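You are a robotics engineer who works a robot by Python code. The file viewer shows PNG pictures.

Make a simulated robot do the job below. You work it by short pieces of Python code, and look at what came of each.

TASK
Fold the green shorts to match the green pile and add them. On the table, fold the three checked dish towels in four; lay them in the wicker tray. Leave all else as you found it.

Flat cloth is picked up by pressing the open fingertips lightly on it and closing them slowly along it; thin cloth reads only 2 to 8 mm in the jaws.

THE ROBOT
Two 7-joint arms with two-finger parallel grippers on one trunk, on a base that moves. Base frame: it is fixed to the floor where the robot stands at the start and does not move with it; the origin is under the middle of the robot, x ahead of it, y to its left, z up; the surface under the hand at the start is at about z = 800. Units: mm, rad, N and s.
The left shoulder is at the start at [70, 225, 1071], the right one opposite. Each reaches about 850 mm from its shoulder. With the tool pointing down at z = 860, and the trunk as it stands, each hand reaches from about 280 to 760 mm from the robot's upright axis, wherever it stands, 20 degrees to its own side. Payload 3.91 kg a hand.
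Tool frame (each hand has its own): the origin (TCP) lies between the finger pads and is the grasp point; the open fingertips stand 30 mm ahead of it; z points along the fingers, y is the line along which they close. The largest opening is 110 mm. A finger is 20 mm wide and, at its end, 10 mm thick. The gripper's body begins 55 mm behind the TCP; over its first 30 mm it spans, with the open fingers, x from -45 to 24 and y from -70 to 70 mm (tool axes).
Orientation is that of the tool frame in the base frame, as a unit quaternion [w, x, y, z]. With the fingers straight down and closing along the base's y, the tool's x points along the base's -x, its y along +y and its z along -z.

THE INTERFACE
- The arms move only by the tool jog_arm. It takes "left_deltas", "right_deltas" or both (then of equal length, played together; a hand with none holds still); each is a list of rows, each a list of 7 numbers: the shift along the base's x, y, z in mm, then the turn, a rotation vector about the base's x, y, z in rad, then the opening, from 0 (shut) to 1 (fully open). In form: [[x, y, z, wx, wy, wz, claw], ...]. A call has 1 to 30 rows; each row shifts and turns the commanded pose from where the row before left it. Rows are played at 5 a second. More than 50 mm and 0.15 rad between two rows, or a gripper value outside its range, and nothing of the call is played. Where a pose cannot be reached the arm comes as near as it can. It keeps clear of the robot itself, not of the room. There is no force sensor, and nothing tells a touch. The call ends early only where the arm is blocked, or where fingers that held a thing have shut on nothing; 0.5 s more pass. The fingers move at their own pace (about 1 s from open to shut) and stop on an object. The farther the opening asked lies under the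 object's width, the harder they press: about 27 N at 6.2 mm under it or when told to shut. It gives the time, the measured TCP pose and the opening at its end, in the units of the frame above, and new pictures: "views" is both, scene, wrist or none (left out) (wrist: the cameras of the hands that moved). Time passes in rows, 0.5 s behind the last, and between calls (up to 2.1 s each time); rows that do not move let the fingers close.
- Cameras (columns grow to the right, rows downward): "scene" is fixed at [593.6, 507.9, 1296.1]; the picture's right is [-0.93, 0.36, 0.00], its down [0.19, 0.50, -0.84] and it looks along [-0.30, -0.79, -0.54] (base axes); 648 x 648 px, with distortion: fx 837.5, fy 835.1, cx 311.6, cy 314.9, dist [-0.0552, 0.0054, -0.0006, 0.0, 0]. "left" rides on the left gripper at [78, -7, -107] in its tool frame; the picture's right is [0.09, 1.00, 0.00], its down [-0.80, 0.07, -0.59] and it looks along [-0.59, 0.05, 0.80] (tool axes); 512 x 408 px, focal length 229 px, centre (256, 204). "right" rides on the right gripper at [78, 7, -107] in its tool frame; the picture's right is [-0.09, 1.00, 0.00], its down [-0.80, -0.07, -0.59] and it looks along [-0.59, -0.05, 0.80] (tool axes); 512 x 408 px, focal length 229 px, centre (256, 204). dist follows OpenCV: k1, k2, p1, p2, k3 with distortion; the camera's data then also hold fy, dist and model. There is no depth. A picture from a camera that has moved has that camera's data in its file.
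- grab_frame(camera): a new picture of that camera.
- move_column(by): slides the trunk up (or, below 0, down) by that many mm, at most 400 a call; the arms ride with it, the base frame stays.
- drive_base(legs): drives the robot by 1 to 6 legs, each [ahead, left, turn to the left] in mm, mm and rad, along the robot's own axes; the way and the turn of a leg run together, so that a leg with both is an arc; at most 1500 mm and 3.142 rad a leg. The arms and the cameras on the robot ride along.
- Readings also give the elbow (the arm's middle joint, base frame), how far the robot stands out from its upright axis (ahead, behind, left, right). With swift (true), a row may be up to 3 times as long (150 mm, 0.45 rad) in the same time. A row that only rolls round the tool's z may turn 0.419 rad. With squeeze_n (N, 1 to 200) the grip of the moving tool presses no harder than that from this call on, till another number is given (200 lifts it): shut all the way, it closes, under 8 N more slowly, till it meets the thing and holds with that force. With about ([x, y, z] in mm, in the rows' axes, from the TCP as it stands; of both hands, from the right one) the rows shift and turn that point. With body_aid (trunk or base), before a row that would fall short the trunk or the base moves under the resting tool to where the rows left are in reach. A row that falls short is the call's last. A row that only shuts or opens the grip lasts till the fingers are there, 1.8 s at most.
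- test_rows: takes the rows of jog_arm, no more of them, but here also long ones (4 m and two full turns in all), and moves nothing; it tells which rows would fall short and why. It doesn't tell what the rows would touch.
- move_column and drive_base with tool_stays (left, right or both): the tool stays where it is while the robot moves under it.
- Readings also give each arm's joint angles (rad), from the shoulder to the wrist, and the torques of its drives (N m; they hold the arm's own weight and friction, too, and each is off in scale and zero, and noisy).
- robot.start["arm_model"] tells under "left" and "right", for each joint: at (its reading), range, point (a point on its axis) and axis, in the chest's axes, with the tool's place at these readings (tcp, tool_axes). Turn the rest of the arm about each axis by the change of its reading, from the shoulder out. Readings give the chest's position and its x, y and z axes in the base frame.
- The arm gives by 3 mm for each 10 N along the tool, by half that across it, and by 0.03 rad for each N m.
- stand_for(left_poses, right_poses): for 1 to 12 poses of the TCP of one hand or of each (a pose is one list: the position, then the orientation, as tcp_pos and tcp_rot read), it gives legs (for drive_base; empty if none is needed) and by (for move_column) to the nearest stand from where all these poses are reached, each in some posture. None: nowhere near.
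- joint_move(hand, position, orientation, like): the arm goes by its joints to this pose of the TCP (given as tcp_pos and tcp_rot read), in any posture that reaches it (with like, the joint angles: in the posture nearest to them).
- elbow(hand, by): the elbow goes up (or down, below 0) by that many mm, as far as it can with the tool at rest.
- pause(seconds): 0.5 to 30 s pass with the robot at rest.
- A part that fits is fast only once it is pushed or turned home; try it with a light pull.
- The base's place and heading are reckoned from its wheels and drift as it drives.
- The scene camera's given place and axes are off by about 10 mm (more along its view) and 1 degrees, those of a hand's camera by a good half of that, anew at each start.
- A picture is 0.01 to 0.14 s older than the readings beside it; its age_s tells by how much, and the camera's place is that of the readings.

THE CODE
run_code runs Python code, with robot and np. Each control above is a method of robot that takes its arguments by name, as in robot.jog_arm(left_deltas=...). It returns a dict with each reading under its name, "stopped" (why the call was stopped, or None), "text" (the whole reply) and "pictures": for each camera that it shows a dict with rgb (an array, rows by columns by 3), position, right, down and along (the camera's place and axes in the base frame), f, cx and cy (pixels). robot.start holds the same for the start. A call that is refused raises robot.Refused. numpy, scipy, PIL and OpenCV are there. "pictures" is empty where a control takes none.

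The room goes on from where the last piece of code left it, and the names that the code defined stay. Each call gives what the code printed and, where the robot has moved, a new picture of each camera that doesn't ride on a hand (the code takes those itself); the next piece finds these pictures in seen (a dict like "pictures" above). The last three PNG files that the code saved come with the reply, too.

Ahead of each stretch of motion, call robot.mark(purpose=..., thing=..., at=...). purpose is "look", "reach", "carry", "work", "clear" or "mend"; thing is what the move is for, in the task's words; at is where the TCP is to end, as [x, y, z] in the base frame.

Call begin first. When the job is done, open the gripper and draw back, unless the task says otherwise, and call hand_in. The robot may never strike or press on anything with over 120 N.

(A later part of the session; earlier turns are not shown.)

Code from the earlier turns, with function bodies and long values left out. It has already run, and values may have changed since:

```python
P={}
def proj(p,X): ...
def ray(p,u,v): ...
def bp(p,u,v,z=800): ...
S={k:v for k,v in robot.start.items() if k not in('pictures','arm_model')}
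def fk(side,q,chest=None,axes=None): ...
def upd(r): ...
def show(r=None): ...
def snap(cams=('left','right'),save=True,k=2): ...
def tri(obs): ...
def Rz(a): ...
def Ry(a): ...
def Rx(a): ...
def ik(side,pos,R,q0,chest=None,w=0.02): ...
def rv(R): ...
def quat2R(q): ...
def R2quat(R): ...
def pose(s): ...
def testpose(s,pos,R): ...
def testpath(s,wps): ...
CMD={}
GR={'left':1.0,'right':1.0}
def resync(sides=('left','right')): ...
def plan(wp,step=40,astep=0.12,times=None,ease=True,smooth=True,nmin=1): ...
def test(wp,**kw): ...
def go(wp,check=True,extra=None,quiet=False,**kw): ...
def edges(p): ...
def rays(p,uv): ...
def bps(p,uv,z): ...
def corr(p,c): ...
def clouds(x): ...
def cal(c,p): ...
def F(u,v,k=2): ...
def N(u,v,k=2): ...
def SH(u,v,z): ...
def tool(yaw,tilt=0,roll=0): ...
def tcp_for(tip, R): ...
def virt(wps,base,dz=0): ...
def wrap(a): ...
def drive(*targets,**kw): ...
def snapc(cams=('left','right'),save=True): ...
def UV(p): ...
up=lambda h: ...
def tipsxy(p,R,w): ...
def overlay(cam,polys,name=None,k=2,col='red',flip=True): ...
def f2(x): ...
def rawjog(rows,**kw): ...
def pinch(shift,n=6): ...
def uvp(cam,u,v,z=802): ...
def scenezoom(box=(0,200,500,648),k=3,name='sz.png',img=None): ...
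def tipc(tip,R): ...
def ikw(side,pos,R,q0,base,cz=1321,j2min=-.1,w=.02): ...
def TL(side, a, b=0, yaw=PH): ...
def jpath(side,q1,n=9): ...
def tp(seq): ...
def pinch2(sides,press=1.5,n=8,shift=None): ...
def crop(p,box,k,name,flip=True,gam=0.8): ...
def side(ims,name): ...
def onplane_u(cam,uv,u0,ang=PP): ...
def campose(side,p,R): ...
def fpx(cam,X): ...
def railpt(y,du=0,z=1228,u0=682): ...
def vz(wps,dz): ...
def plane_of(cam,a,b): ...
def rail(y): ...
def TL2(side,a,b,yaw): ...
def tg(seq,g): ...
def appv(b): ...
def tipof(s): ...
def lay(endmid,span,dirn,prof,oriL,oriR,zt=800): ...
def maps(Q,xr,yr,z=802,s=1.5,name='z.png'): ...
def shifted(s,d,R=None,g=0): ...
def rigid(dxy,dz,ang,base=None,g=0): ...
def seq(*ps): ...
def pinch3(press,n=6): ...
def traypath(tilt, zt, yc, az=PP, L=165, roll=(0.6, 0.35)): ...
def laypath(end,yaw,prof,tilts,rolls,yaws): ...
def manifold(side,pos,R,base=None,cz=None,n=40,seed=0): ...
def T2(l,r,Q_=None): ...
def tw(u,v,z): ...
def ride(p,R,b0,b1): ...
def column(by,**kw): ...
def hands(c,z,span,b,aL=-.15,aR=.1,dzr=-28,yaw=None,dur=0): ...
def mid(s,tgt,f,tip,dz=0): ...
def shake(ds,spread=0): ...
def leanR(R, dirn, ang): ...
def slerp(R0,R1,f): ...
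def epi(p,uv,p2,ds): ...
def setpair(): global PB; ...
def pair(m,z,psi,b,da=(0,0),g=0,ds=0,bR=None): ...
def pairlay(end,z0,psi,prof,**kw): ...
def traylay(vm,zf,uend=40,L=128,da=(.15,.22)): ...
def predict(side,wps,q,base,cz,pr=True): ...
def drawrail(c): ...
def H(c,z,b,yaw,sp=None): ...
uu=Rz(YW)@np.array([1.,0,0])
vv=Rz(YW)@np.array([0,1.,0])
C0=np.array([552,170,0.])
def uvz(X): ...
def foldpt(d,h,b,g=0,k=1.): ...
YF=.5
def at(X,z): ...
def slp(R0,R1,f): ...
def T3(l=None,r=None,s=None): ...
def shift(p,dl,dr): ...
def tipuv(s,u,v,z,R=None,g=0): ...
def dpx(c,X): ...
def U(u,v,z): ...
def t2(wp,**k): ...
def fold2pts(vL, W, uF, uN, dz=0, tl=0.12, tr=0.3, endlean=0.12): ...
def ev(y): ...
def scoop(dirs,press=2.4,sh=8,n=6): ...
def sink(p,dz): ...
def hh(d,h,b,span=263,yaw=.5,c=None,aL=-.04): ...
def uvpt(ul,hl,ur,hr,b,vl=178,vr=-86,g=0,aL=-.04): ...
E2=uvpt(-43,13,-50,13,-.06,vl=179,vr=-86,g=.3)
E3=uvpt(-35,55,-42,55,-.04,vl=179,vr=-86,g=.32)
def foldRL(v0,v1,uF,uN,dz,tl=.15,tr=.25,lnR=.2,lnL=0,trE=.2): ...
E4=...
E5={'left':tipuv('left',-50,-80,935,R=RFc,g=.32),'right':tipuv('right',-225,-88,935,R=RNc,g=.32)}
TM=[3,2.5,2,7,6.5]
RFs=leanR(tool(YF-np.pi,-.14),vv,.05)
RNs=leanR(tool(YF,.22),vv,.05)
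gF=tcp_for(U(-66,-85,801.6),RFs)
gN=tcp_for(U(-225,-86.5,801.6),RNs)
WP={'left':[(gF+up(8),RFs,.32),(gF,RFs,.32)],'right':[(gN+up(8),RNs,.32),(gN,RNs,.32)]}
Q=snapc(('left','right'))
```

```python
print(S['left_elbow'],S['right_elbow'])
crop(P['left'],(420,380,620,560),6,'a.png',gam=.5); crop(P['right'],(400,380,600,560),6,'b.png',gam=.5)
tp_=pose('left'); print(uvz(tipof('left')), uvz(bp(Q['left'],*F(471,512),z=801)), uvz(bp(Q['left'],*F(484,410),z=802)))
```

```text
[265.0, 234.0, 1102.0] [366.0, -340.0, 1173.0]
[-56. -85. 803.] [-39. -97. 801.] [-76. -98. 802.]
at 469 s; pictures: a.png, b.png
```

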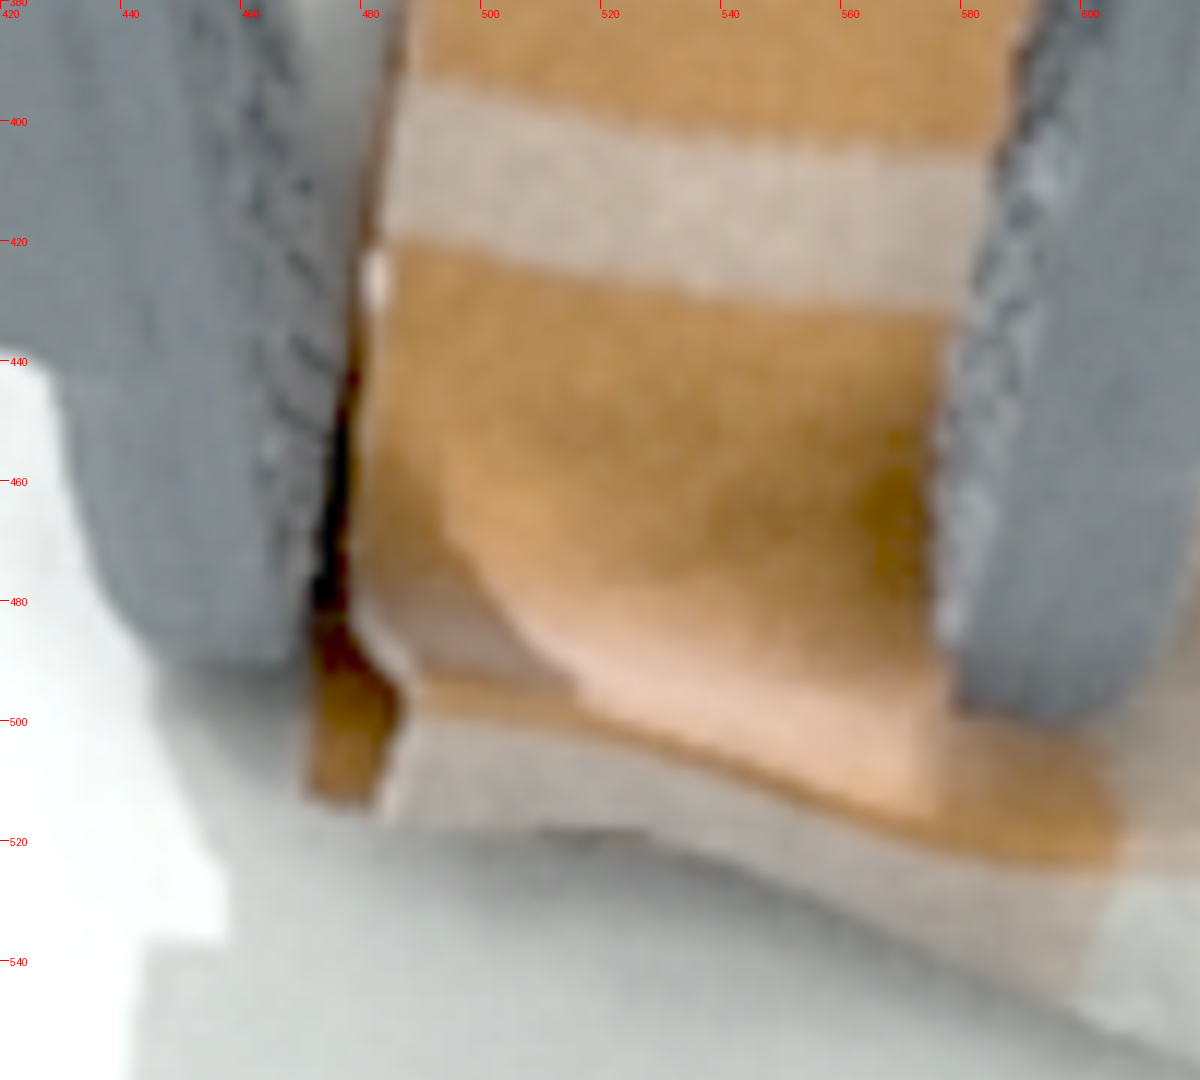

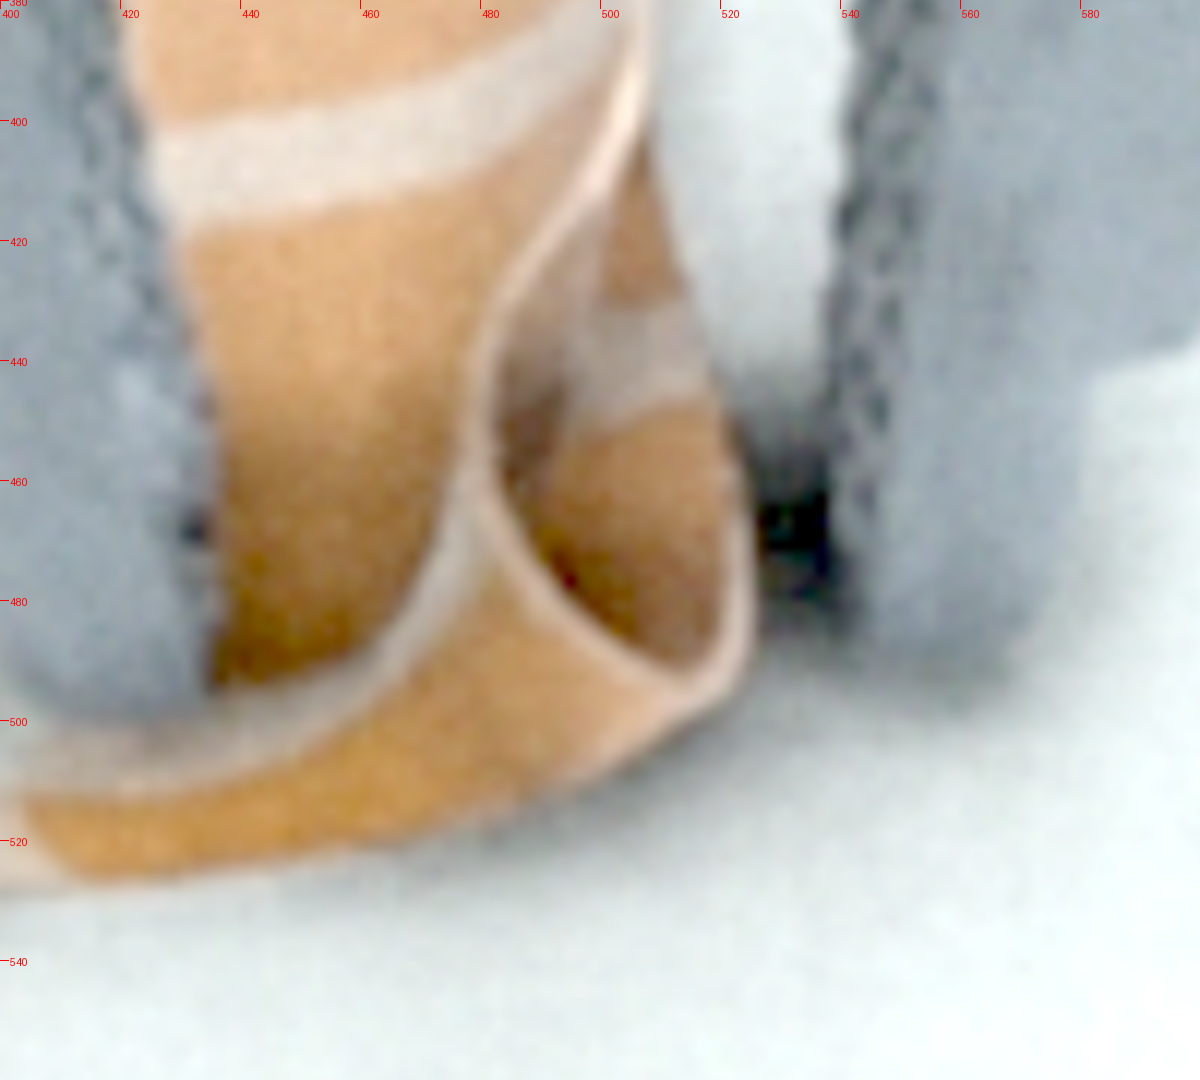

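```python
def fold2(pts,uF=-56,uN=-215,dU=0):
    out=[]
    for v,h,k in pts:
        Rl=leanR(tool(YF-np.pi,-.14*(1-.5*k)),vv,.05*(1-2*k)+1e-9); Rr=leanR(tool(YF,.22),vv,.05+.12*k)
        out.append({'left':tipuv('left',uF+dU*k,v,800+h,R=Rl),'right':tipuv('right',uN+dU*k,v-1,800+h,R=Rr)})
    return out
PTS=[(-62,32,.05),(-25,80,.2),(15,112,.35),(50,112,.5),(95,85,.75),(145,45,1),(182,15,1)]
print(t2(seq(*fold2(PTS)),step=25))
for s in ('left','right'): predict(s,[p[s] for p in fold2(PTS)],S[s+'_joint angles'],S['robot x, y, heading'],S['chest position'][2])
```

```text
ok
left [530.  86. 862.] [ 0.97 -0.2  -1.04  0.75 -1.42 -0.99 -0.65] 0.1 [ 283.  255. 1129.]
left [512. 119. 910.] [ 1.29 -0.01 -1.55  1.12 -1.47 -0.38 -0.23] 0.0 [ 311.  319. 1205.]
left [493. 154. 942.] [ 1.41  0.16 -1.62  1.37 -1.47 -0.26 -0.13] 0.0 [ 304.  368. 1237.]
left [476. 186. 942.] [ 1.4   0.29 -1.61  1.5  -1.46 -0.26 -0.13] 0.0 [ 288.  404. 1235.]
left [455. 226. 915.] [ 1.34  0.45 -1.63  1.6  -1.38 -0.29 -0.2 ] 0.0 [ 259.  444. 1223.]
left [431. 271. 875.] [ 1.27  0.61 -1.67  1.65 -1.25 -0.31 -0.33] 0.0 [ 222.  479. 1209.]
left [413. 303. 845.] [ 1.23  0.71 -1.71  1.66 -1.15 -0.33 -0.43] 0.0 [ 198.  497. 1202.]
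right [389.   7. 861.] [ 1.04  0.82 -1.63  2.08 -1.13 -0.66  2.43] 0.0 [ 379. -319. 1175.]
right [371.  39. 909.] [ 1.14  0.7  -1.58  2.16 -1.34 -0.6   2.7 ] 0.0 [ 401. -285. 1184.]
right [352.  74. 941.] [ 1.2   0.55 -1.55  2.18 -1.46 -0.55  2.91] 0.0 [ 419. -241. 1192.]
right [336. 104. 941.] [ 1.22  0.43 -1.57  2.13 -1.47 -0.55  2.98] 0.0 [ 425. -206. 1189.]
right [314. 143. 914.] [ 1.16  0.31 -1.62  2.02 -1.39 -0.62  2.97] 0.0 [ 420. -170. 1169.]
right [291. 186. 874.] [ 1.09  0.18 -1.69  1.85 -1.26 -0.7   2.89] 0.0 [ 406. -134. 1145.]
right [273. 218. 844.] [ 1.04  0.06 -1.74  1.7  -1.17 -0.73  2.84] 0.0 [ 391. -101. 1130.]
at 469 s; pictures: scene
```

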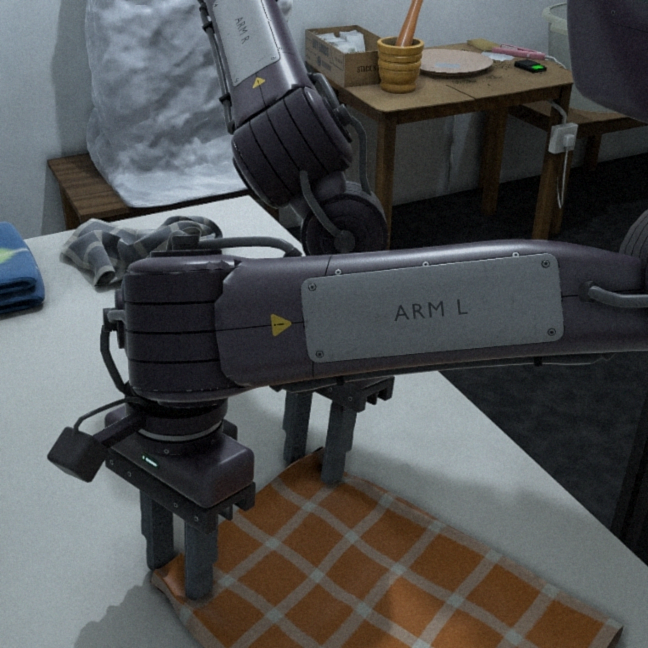

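```python
def scoop(dirs,press=2.4,sh=8,n=6,pre={}):
    rows={}
    for s,d in dirs.items():
        g=np.linspace(GR[s],0,n+1)[1:]; p=press[s] if isinstance(press,dict) else press
        rows[s]=[list(-up(p)+np.array(pre.get(s,[0,0,0.])))+[0,0,0,GR[s]]]+[list(np.array(d)*sh/n)+[0,0,0,x] for x in g]+[[0,0,0,0,0,0,0]]
    return rawjog(rows)
robot.mark(purpose='work',thing='orange checked dish towel',at=[float(x) for x in fold2(PTS)[-1]['left'][0]])
r=scoop({'left':vv,'right':vv},press={'left':2.8,'right':2.6},sh=11,n=7,pre={'left':-2*vv})
Q=snapc(('left','right'))
crop(P['left'],(430,400,630,570),5,'a.png',gam=.5)
```

```text
left at [535.   73.  833.1] err [-1.3 -0.   3.2] w 2.5 stopped None
right at [395.7  -6.3 833.2] err [ 1.4 -2.3  2.8] w 4.2 stopped None
at 471 s; pictures: scene, left.png, right.png, a.png
```

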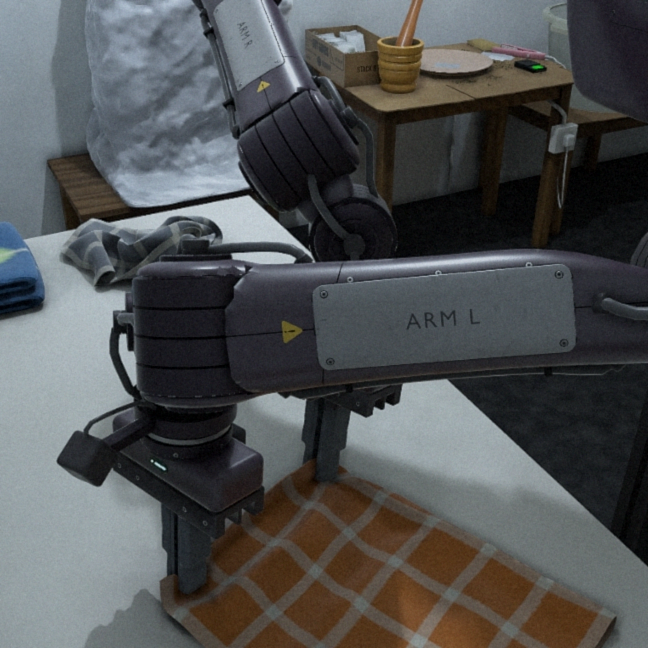

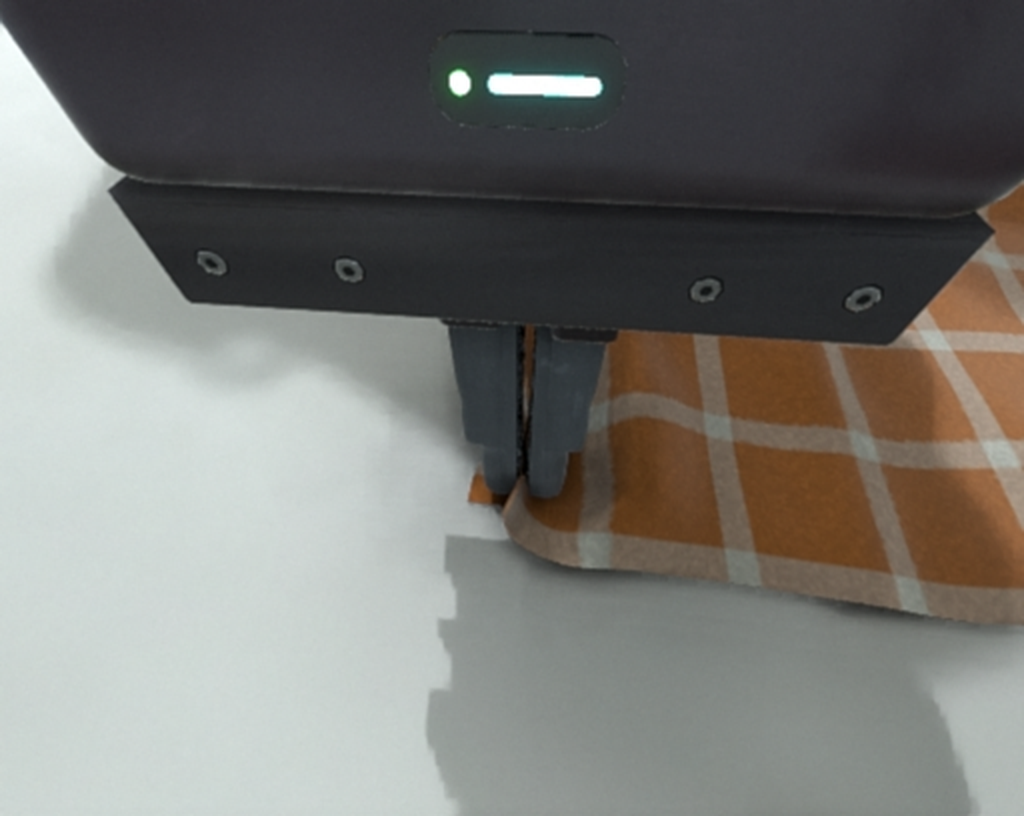

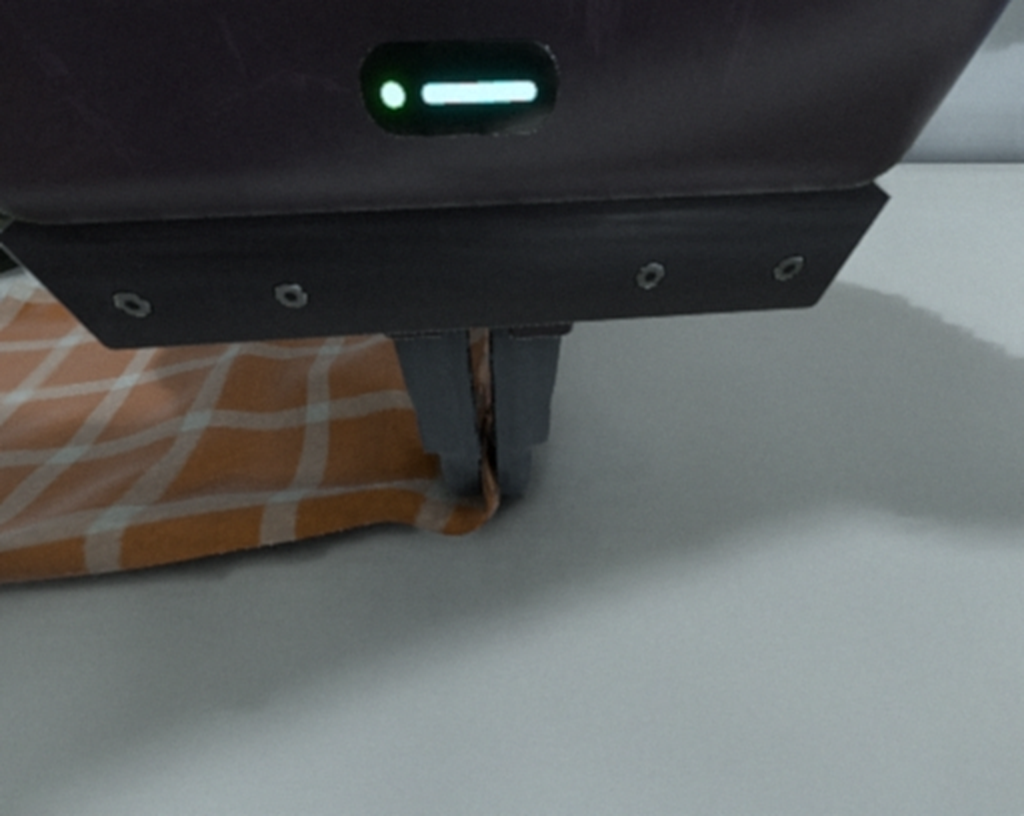

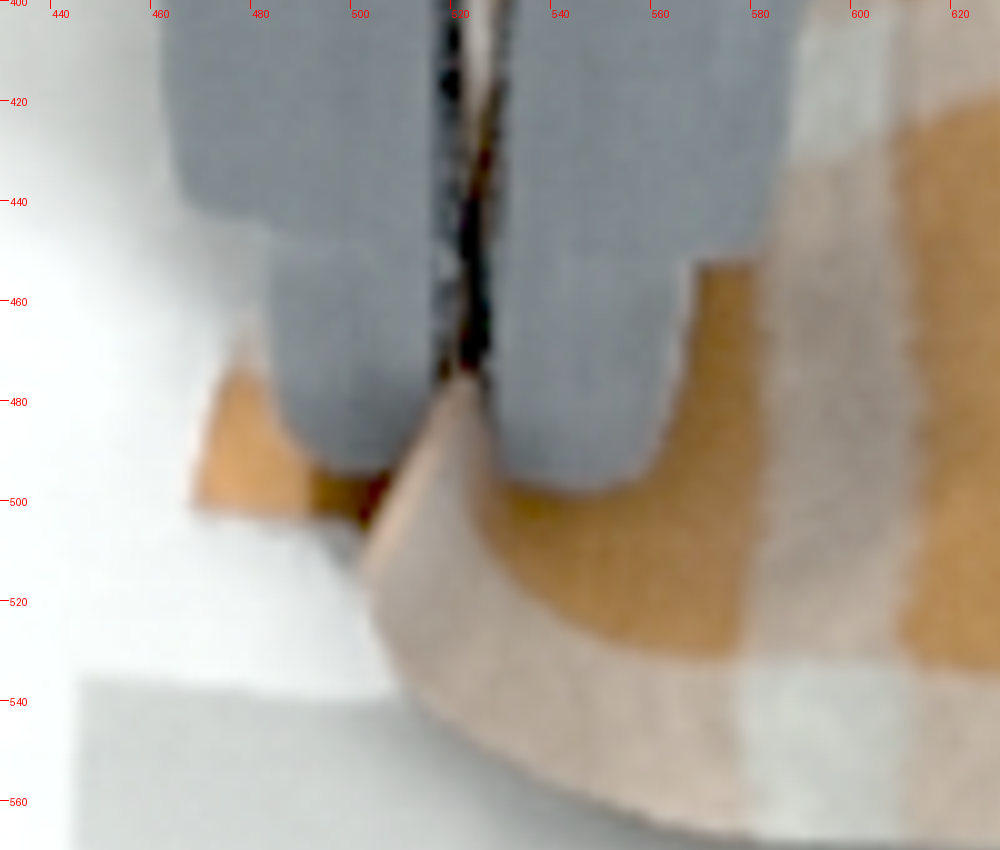

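```python
p,R=pose('left'); print(uvz(p+30*R[:,2]), (p+30*R[:,2]-C0)@vv)
for px in [(467,501),(474,470)]: X=bp(Q['left'],*F(*px),z=801.5); print((X-C0)@uu,(X-C0)@vv)
X=p+30*R[:,2]+10*R[:,0]; print(dpx('left',X),dpx('left',X+R[:,1]*11.2),dpx('left',X-R[:,1]*11.2),R[:,1]@vv)
X=bp(Q['left'],*F(595,548),z=803); print('c5 top',(X-C0)@vv)
print(robot.start['arm_model']['left'].keys() if isinstance(robot.start['arm_model']['left'],dict) else '')
```

```text
[-57. -76. 803.] -75.70692186061677
-43.377354023126756 -92.33495042133748
-54.257864603559966 -91.53706357573428
[519. 491.] [485. 488.] [554. 494.] -0.9990967403565477
c5 top -50.65243223443723
dict_keys(['at', 'range', 'point', 'axis', 'slides', 'tcp', 'tool_axes'])
at 471 s; pictures: none, as the robot has not moved
```

```python
def RLr(r): return leanR(tool(YF-np.pi,-.14),vv,r)
def lp(v,z,r,g,u=-67): R=RLr(r); return (tcp_for(U(u,v,z),R),R,g)
robot.mark(purpose='mend',thing='orange checked dish towel',at=[float(x) for x in lp(-67.7,802,.028,0)[0]])
go({'left':[lp(-76,807,.04,0.05),lp(-67.7,807,.028,.26),lp(-67.7,807,.028,.26),lp(-67.7,801.5,.028,.26)]},times=[1,2,1,1],ease=False)
Q=snapc(('left',)); crop(P['left'],(420,380,640,580),5,'a.png',gam=.5)
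```

```text
left 5 rows; at [529.7  82.  833.5] err [-1.4  1.6  0.9] rot [0.003 0.004 0.002] w 28.2 q [0.785, -0.195, -0.833, 0.817, -1.229, -1.241, -0.922]
at 472 s; pictures: scene, left.png, a.png
```

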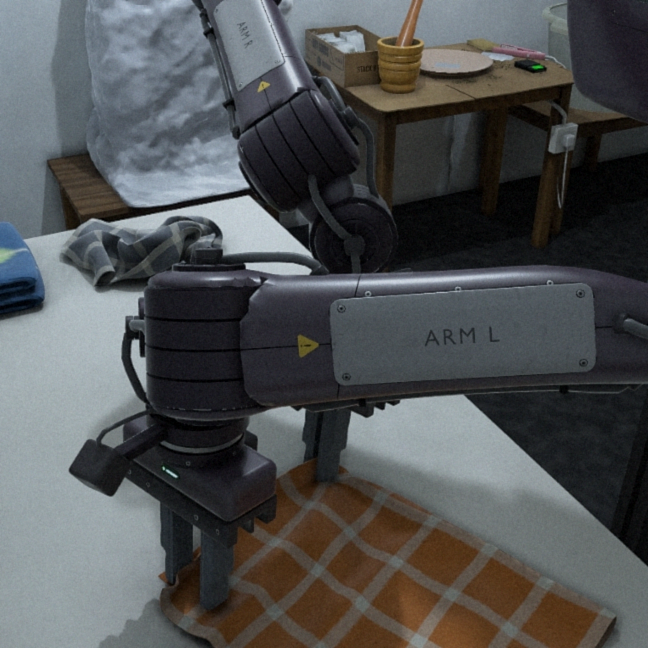

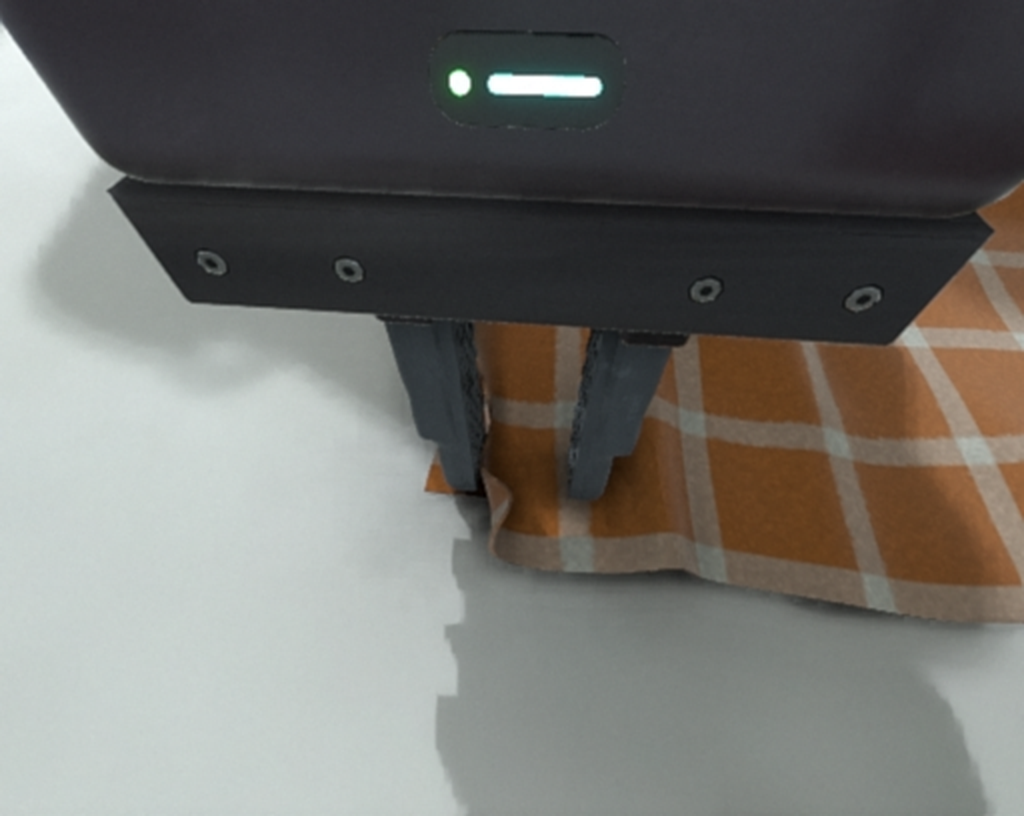

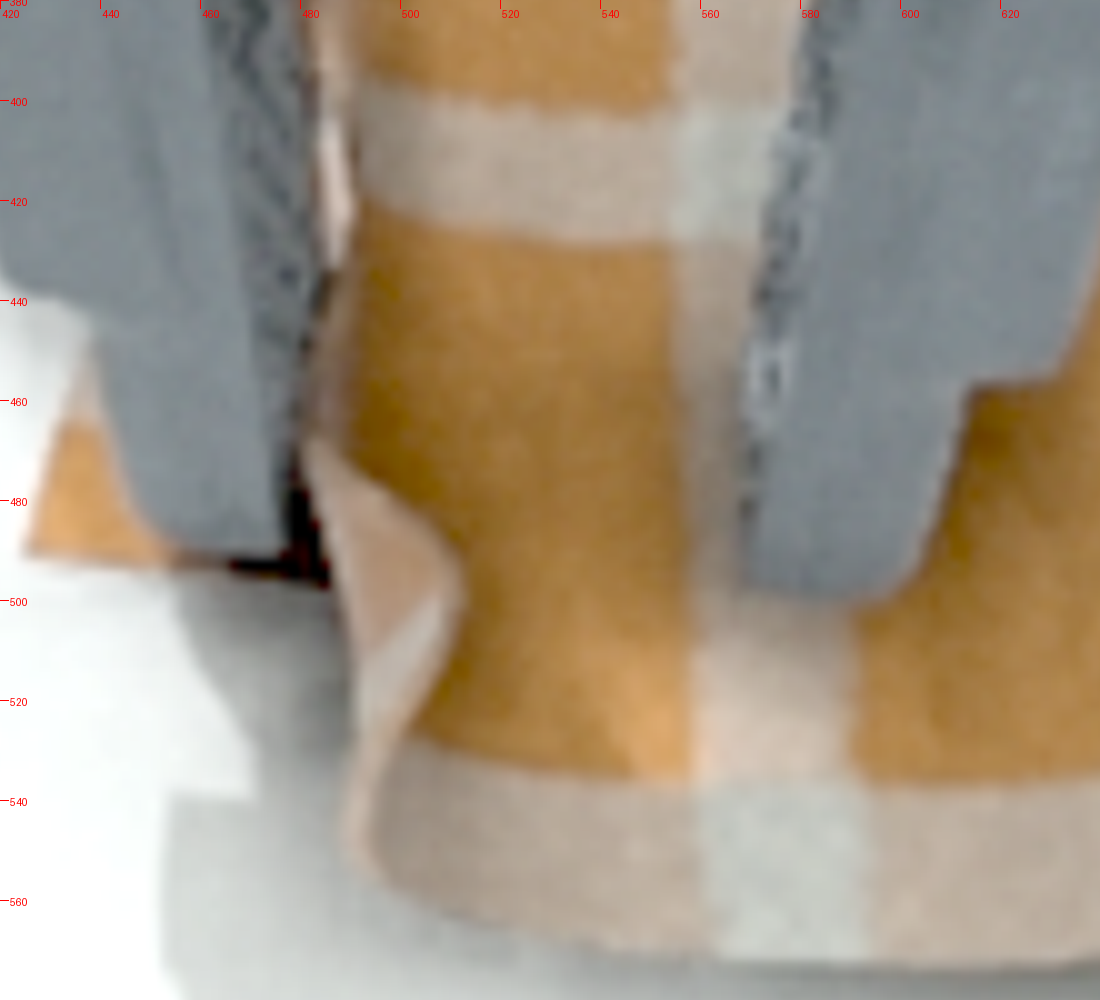

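```python
W_=[lp(-67.7,798,.028,.26)]
for k in range(1,8):
    g=.26*(1-k/7); o=g*110; W_.append(lp(-67.7+k*.3,798,min(.06,1.05/(o+10)),g))
W_.append(W_[-1])
go({'left':W_},times=[1]*len(W_),ease=False,smooth=False)
Q=snapc(('left',)); crop(P['left'],(420,380,640,580),5,'a.png',gam=.5)
```

```text
left 9 rows; at [529.8  81.8 832.9] err [-0.8  0.4  3.9] rot [-0.005 -0.005 -0.002] w 2.0 q [0.798, -0.208, -0.838, 0.787, -1.223, -1.248, -0.93]
at 474 s; pictures: scene, left.png, a.png
```

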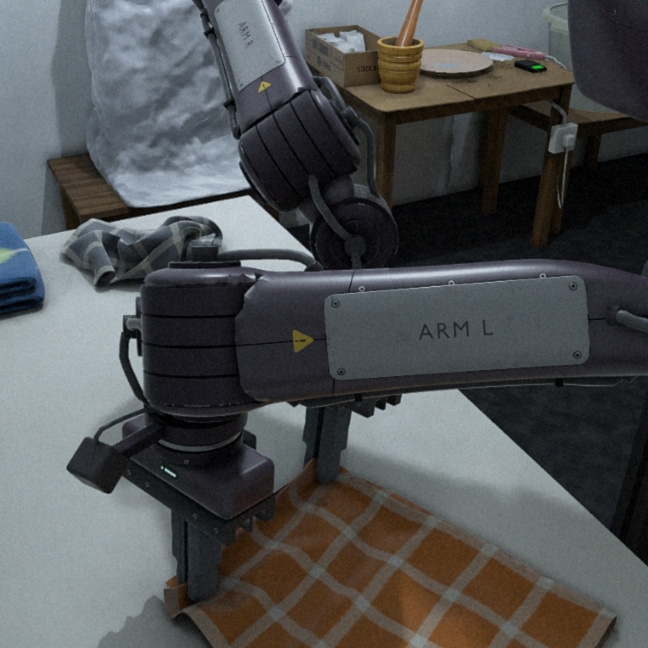

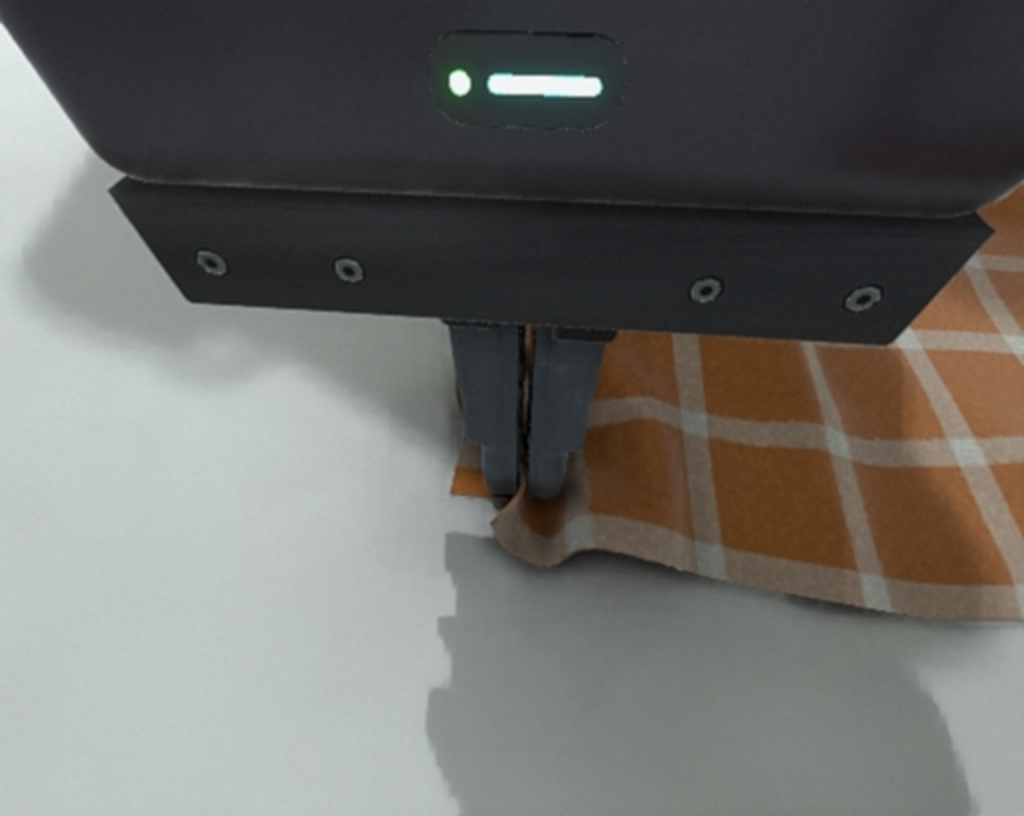

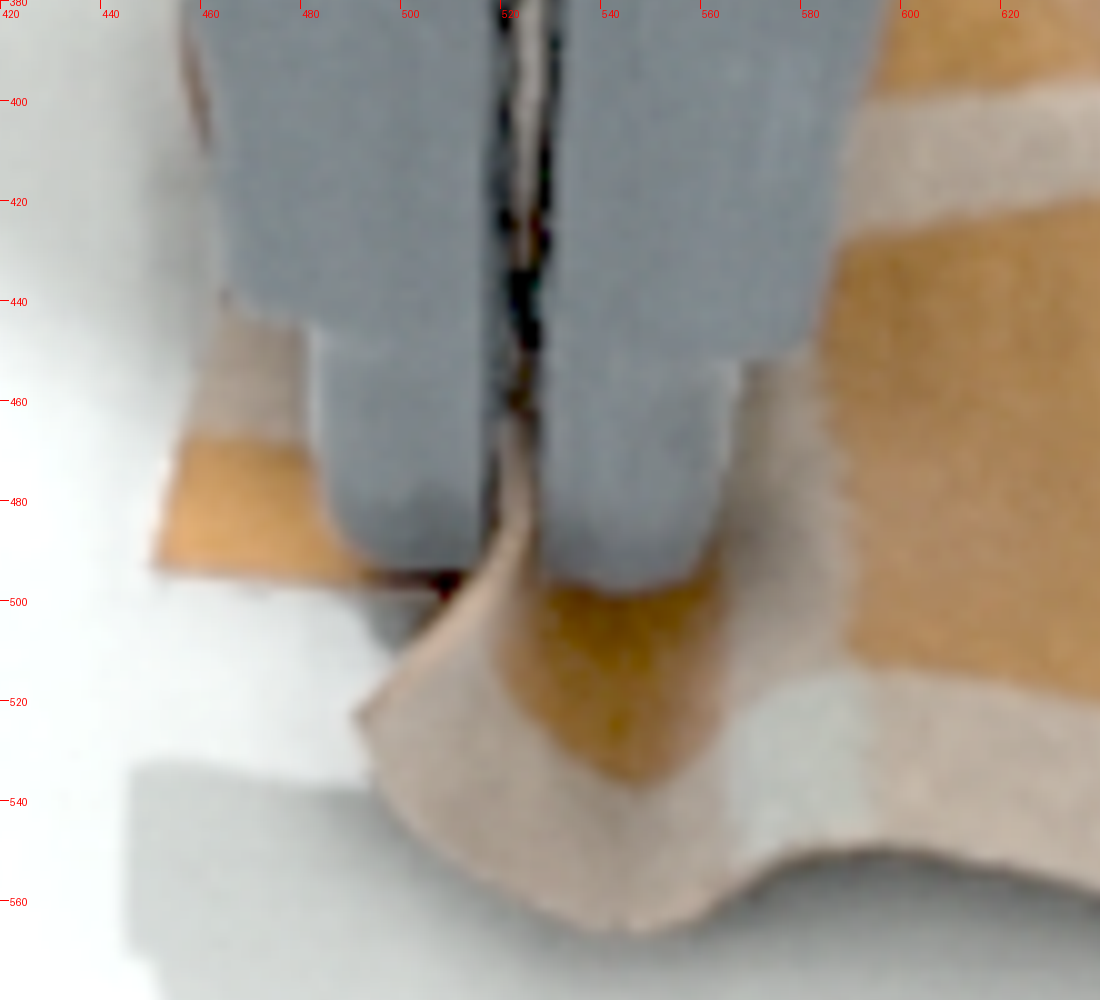

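```python
RN=tool(YF,.3); RFb=tool(YF-np.pi,0.)
pl,Rl=CMD['left']; pr,Rr=CMD['right']
WP={'left':[(pl+up(7),Rl,.1),(pl+up(10),Rl,.26),(pl+up(50)-6*vv,Rl,.3),tipuv('left',-25,49,880,R=RFb,g=.5)],
    'right':[(pr+up(6),Rr,.1),(pr+up(9),Rr,.28),(pr+up(50)-6*vv,Rr,.32),tipuv('right',-212,49,875,R=RN,g=.5)]}
TM=[1,2,2,5]
t=t2(WP,times=TM,ease=False); print(t)
if t=='ok':
    robot.mark(purpose='mend',thing='orange checked dish towel',at=[float(x) for x in WP['right'][-1][0]-up(72)])
    go(WP,times=TM,ease=False); print(S['left_elbow']); Q=snapc(('left','right','scene'))
```

```text
10 rows: right hand would fall short: row 10 (row 10: joint 5, 7 at its end (1 is at the shoulder); short by 12.0 mm and 0.0 rad; another posture of the arm reaches the last pose; with body_aid the robot looks for a place from whi
at 474 s; pictures: scene
```

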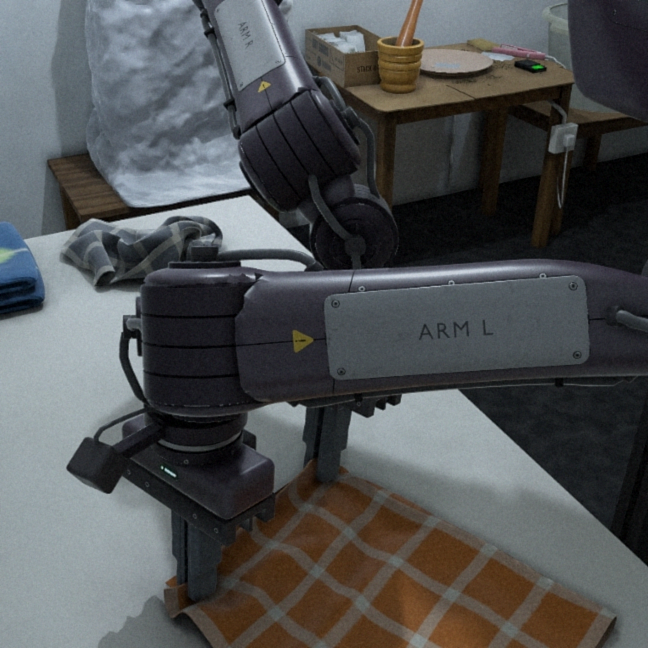

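```python
for tl in (0.05,.15,.25):
  for dy in (0,.12,.24):
    R_=tool(YF+dy,tl)
    Lw=[(pl+up(50)-6*vv,Rl,.3),tipuv('left',-25,49,870,R=RFb),tipuv('left',-25,49,860,R=RFb),tipuv('left',-25,49,860,R=RFb),tipuv('left',-25,49,803,R=RFb),tipuv('left',-22,49,880,R=RFb)]
    Rw=[(pr+up(50)-6*vv,Rr,.32),tipuv('right',-217,49,865,R=R_),tipuv('right',-217,49,803,R=R_),tipuv('right',-250,49,812,R=R_),tipuv('right',-250,49,812,R=R_),tipuv('right',-245,45,880,R=R_)]
    print(tl,dy,t2({'left':Lw,'right':Rw},step=35)[:130])
```

```text
0.05 0 13 rows: right hand would fall short: row 13 (row 13: joint 5, 7 at its end (1 is at the shoulder); short by 12.0 mm and 0.0 rad; 
0.05 0.12 ok
0.05 0.24 ok
0.15 0 13 rows: right hand would fall short: row 12, 13 (row 12: joint 5, 7 at its end (1 is at the shoulder); short by 10.0 mm and 0.0 r
0.15 0.12 ok
0.15 0.24 ok
0.25 0 13 rows: right hand would fall short: row 12, 13 (row 12: joint 5, 7 at its end (1 is at the shoulder); short by 19.0 mm and 0.0 r
0.25 0.12 ok
0.25 0.24 ok
at 474 s; pictures: scene
```

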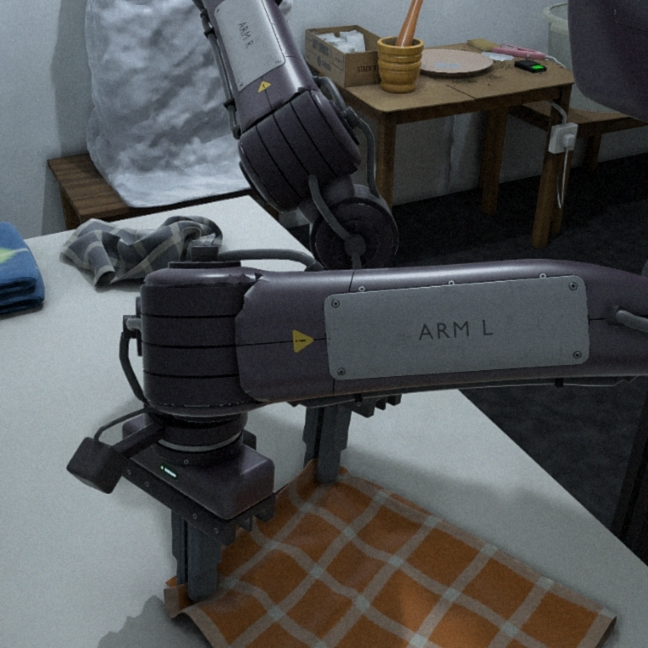

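```python
RN=tool(YF+.05,.25)
WP={'left':[(pl+up(7),Rl,.1),(pl+up(10),Rl,.26),(pl+up(50)-6*vv,Rl,.3),tipuv('left',-25,49,868,R=RFb,g=.5)],
    'right':[(pr+up(6),Rr,.1),(pr+up(9),Rr,.28),(pr+up(50)-6*vv,Rr,.32),tipuv('right',-212,49,862,R=RN,g=.5)]}
t=t2(WP,times=TM,ease=False); print(t)
if t=='ok':
    robot.mark(purpose='mend',thing='orange checked dish towel',at=[float(x) for x in WP['right'][-1][0]-up(60)])
    go(WP,times=TM,ease=False); print(S['left_elbow']); Q=snapc(('left','right','scene'))
```

```text
ok
left 10 rows; at [505.6 205.3 897.9] err [-1.   4.3 -0.1] rot [-0.001  0.004 -0.003] w 55.2 q [1.443, 0.232, -1.792, 1.276, -1.295, -0.047, -0.284]
right 10 rows; at [335.4 108.1 889.9] err [-0.7  0.6 -1.2] rot [ 0.006 -0.     0.002] w 55.0 q [1.29, 0.305, -1.822, 2.035, -1.34, -0.642, 2.985]
[299.0, 390.0, 1244.0]
at 479 s; pictures: scene, left.png, right.png, scene.png
```

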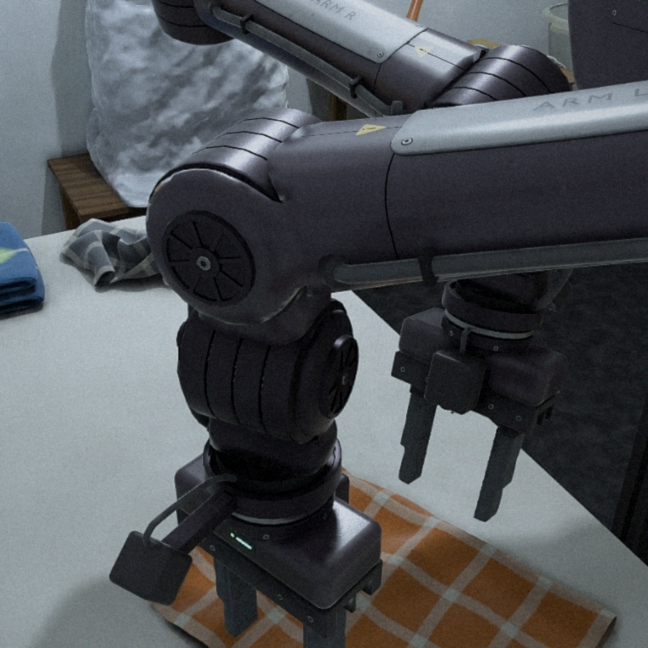

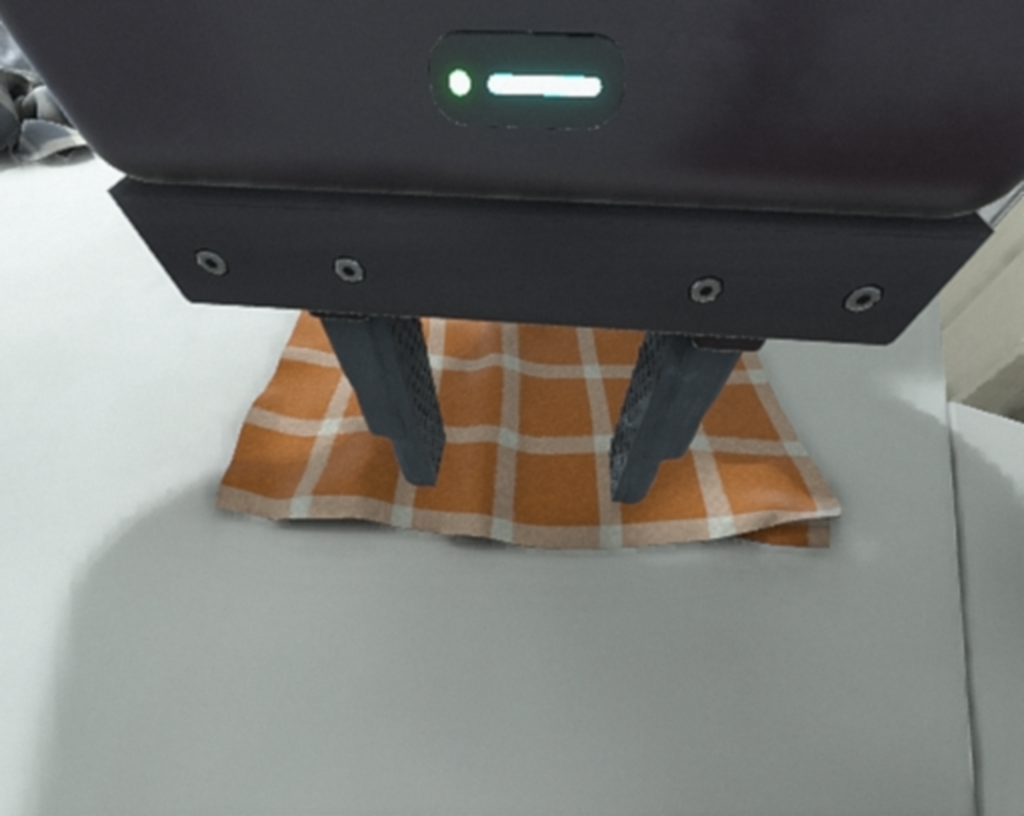

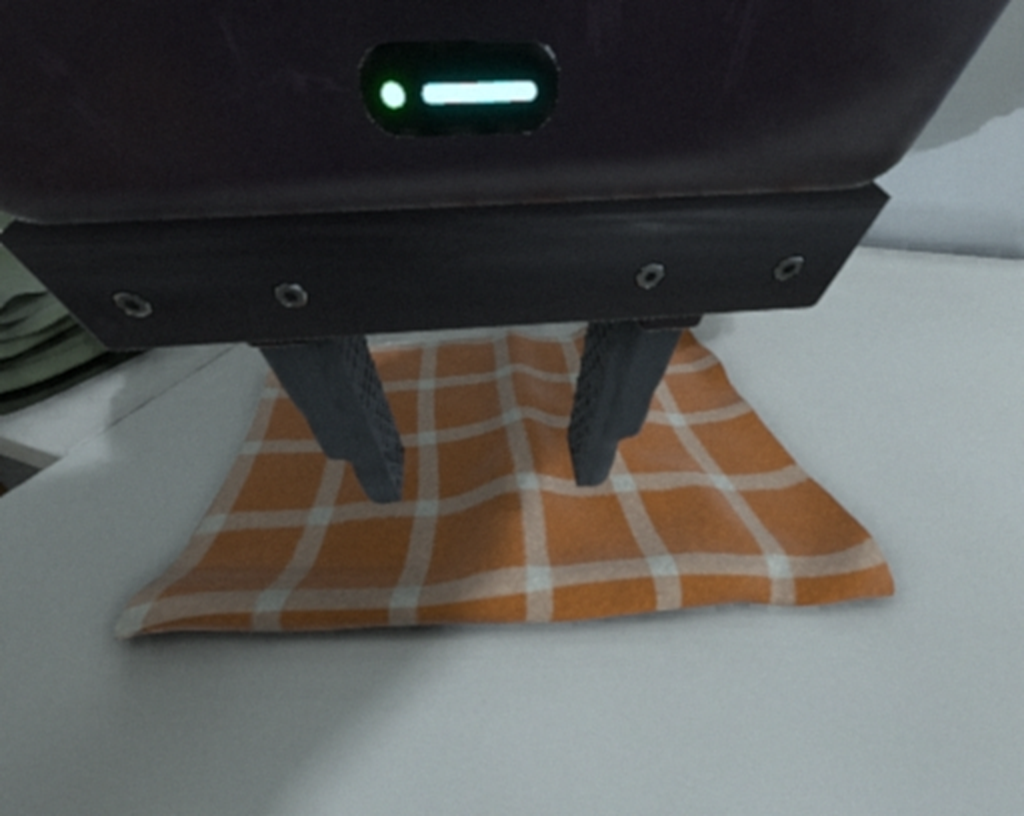

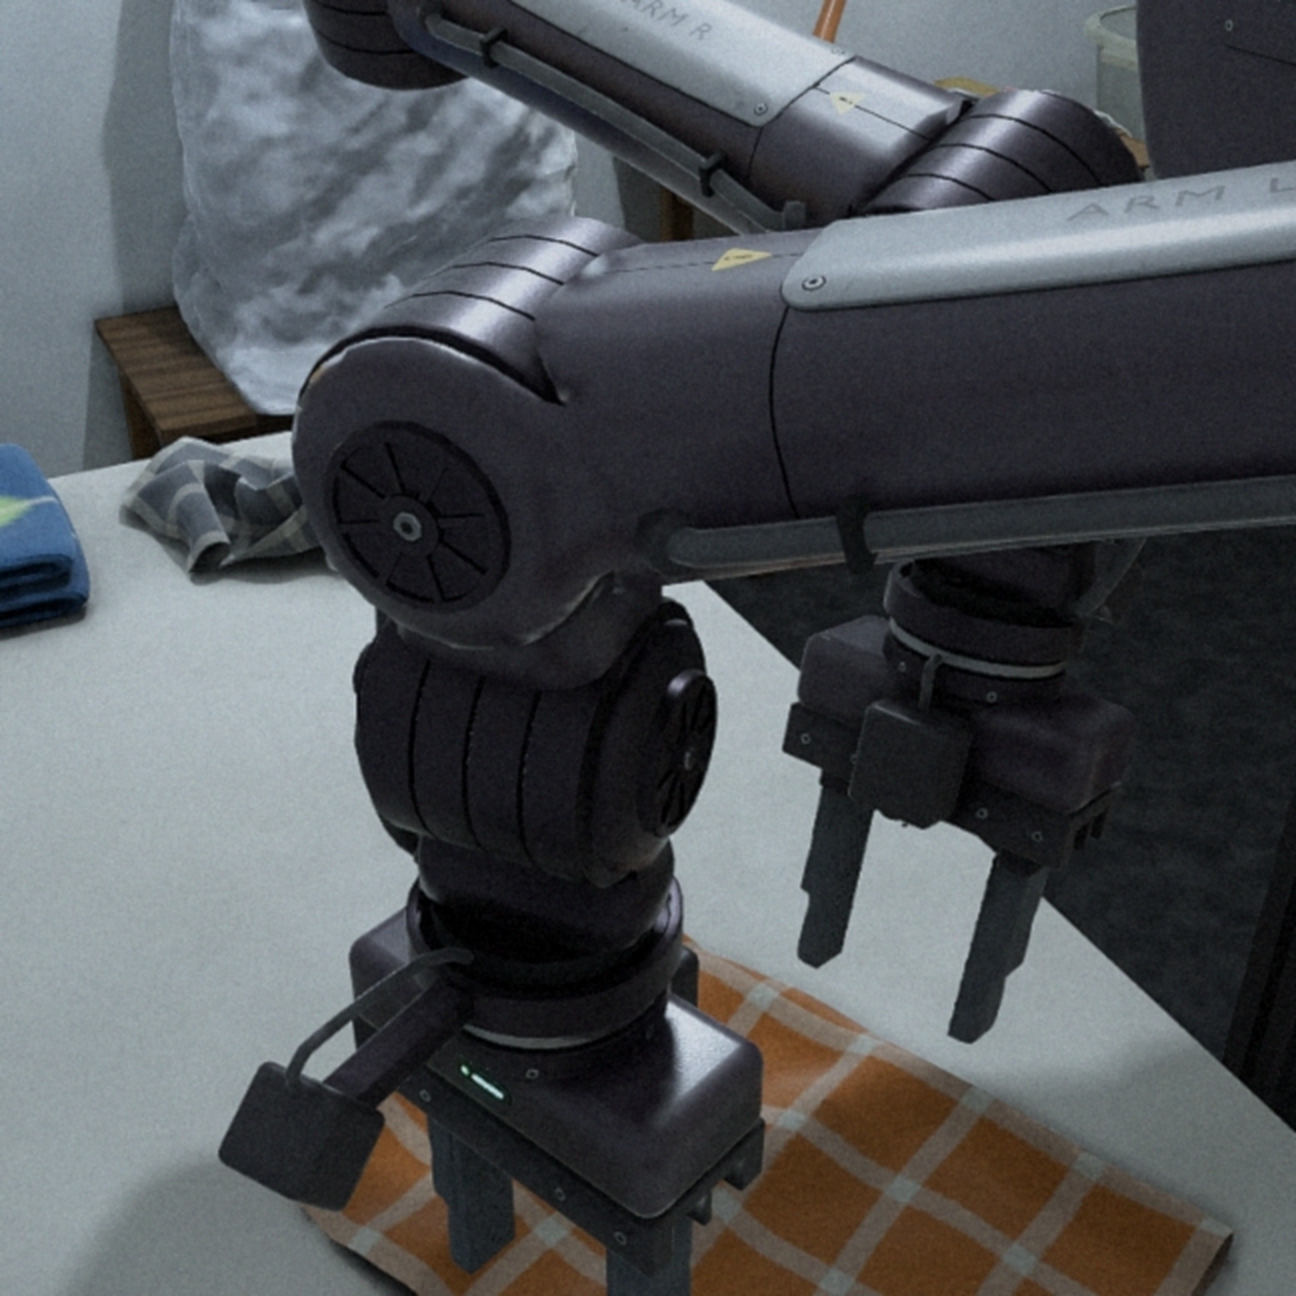

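```python
def uvf(X): X=np.array(X,float); return np.array([(X-C0)@uu,(X-C0)@vv,X[2]]).round(1)
for n,px,z in [('top hem c3',(501,541),806),('top hem c2',(610,547),803),('top hem c4',(402,526),803),('top R',(215,508),804),('low L',(830,547),802),('top L',(842,514),812)]: print(n,uvf(bp(Q['left'],*F(*px),z=z)))
for n,px,z in [('spine c3',(540,621),806),('spine c2',(402,625),808),('spine c4',(668,608),806),('spine L',(115,632),808),('spine R',(893,593),806)]: print(n,uvf(bp(Q['right'],*F(*px),z=z)))
for l,r in [((508,437),(503,372)),((509,364),(512,415)),((602,446),(427,385)),((591,372),(427,437))]: print(uvf(T2(l,r)[0]))
crop(P['left'],(360,420,860,580),2,'a.png',gam=.6)
```

```text
top hem c3 [-20.2  45.2 806. ]
top hem c2 [-23.2  93.5 803. ]
top hem c4 [-24.1  -0.9 803. ]
top R [-24.2 -89.8 804. ]
low L [-32.8 191.1 802. ]
top L [-44.4 194.5 812. ]
spine c3 [-238.5   34.   806. ]
spine c2 [-238.2   84.2  808. ]
spine c4 [-236.3  -14.1  806. ]
spine L [-235.1  189.   808. ]
spine R [-235.2 -100.1  806. ]
[-75.6  42.9 805.2]
[-123.    38.8  808.5]
[-78.3  92.1 799.5]
[-128.9   86.9  800.1]
at 479 s; pictures: a.png
```

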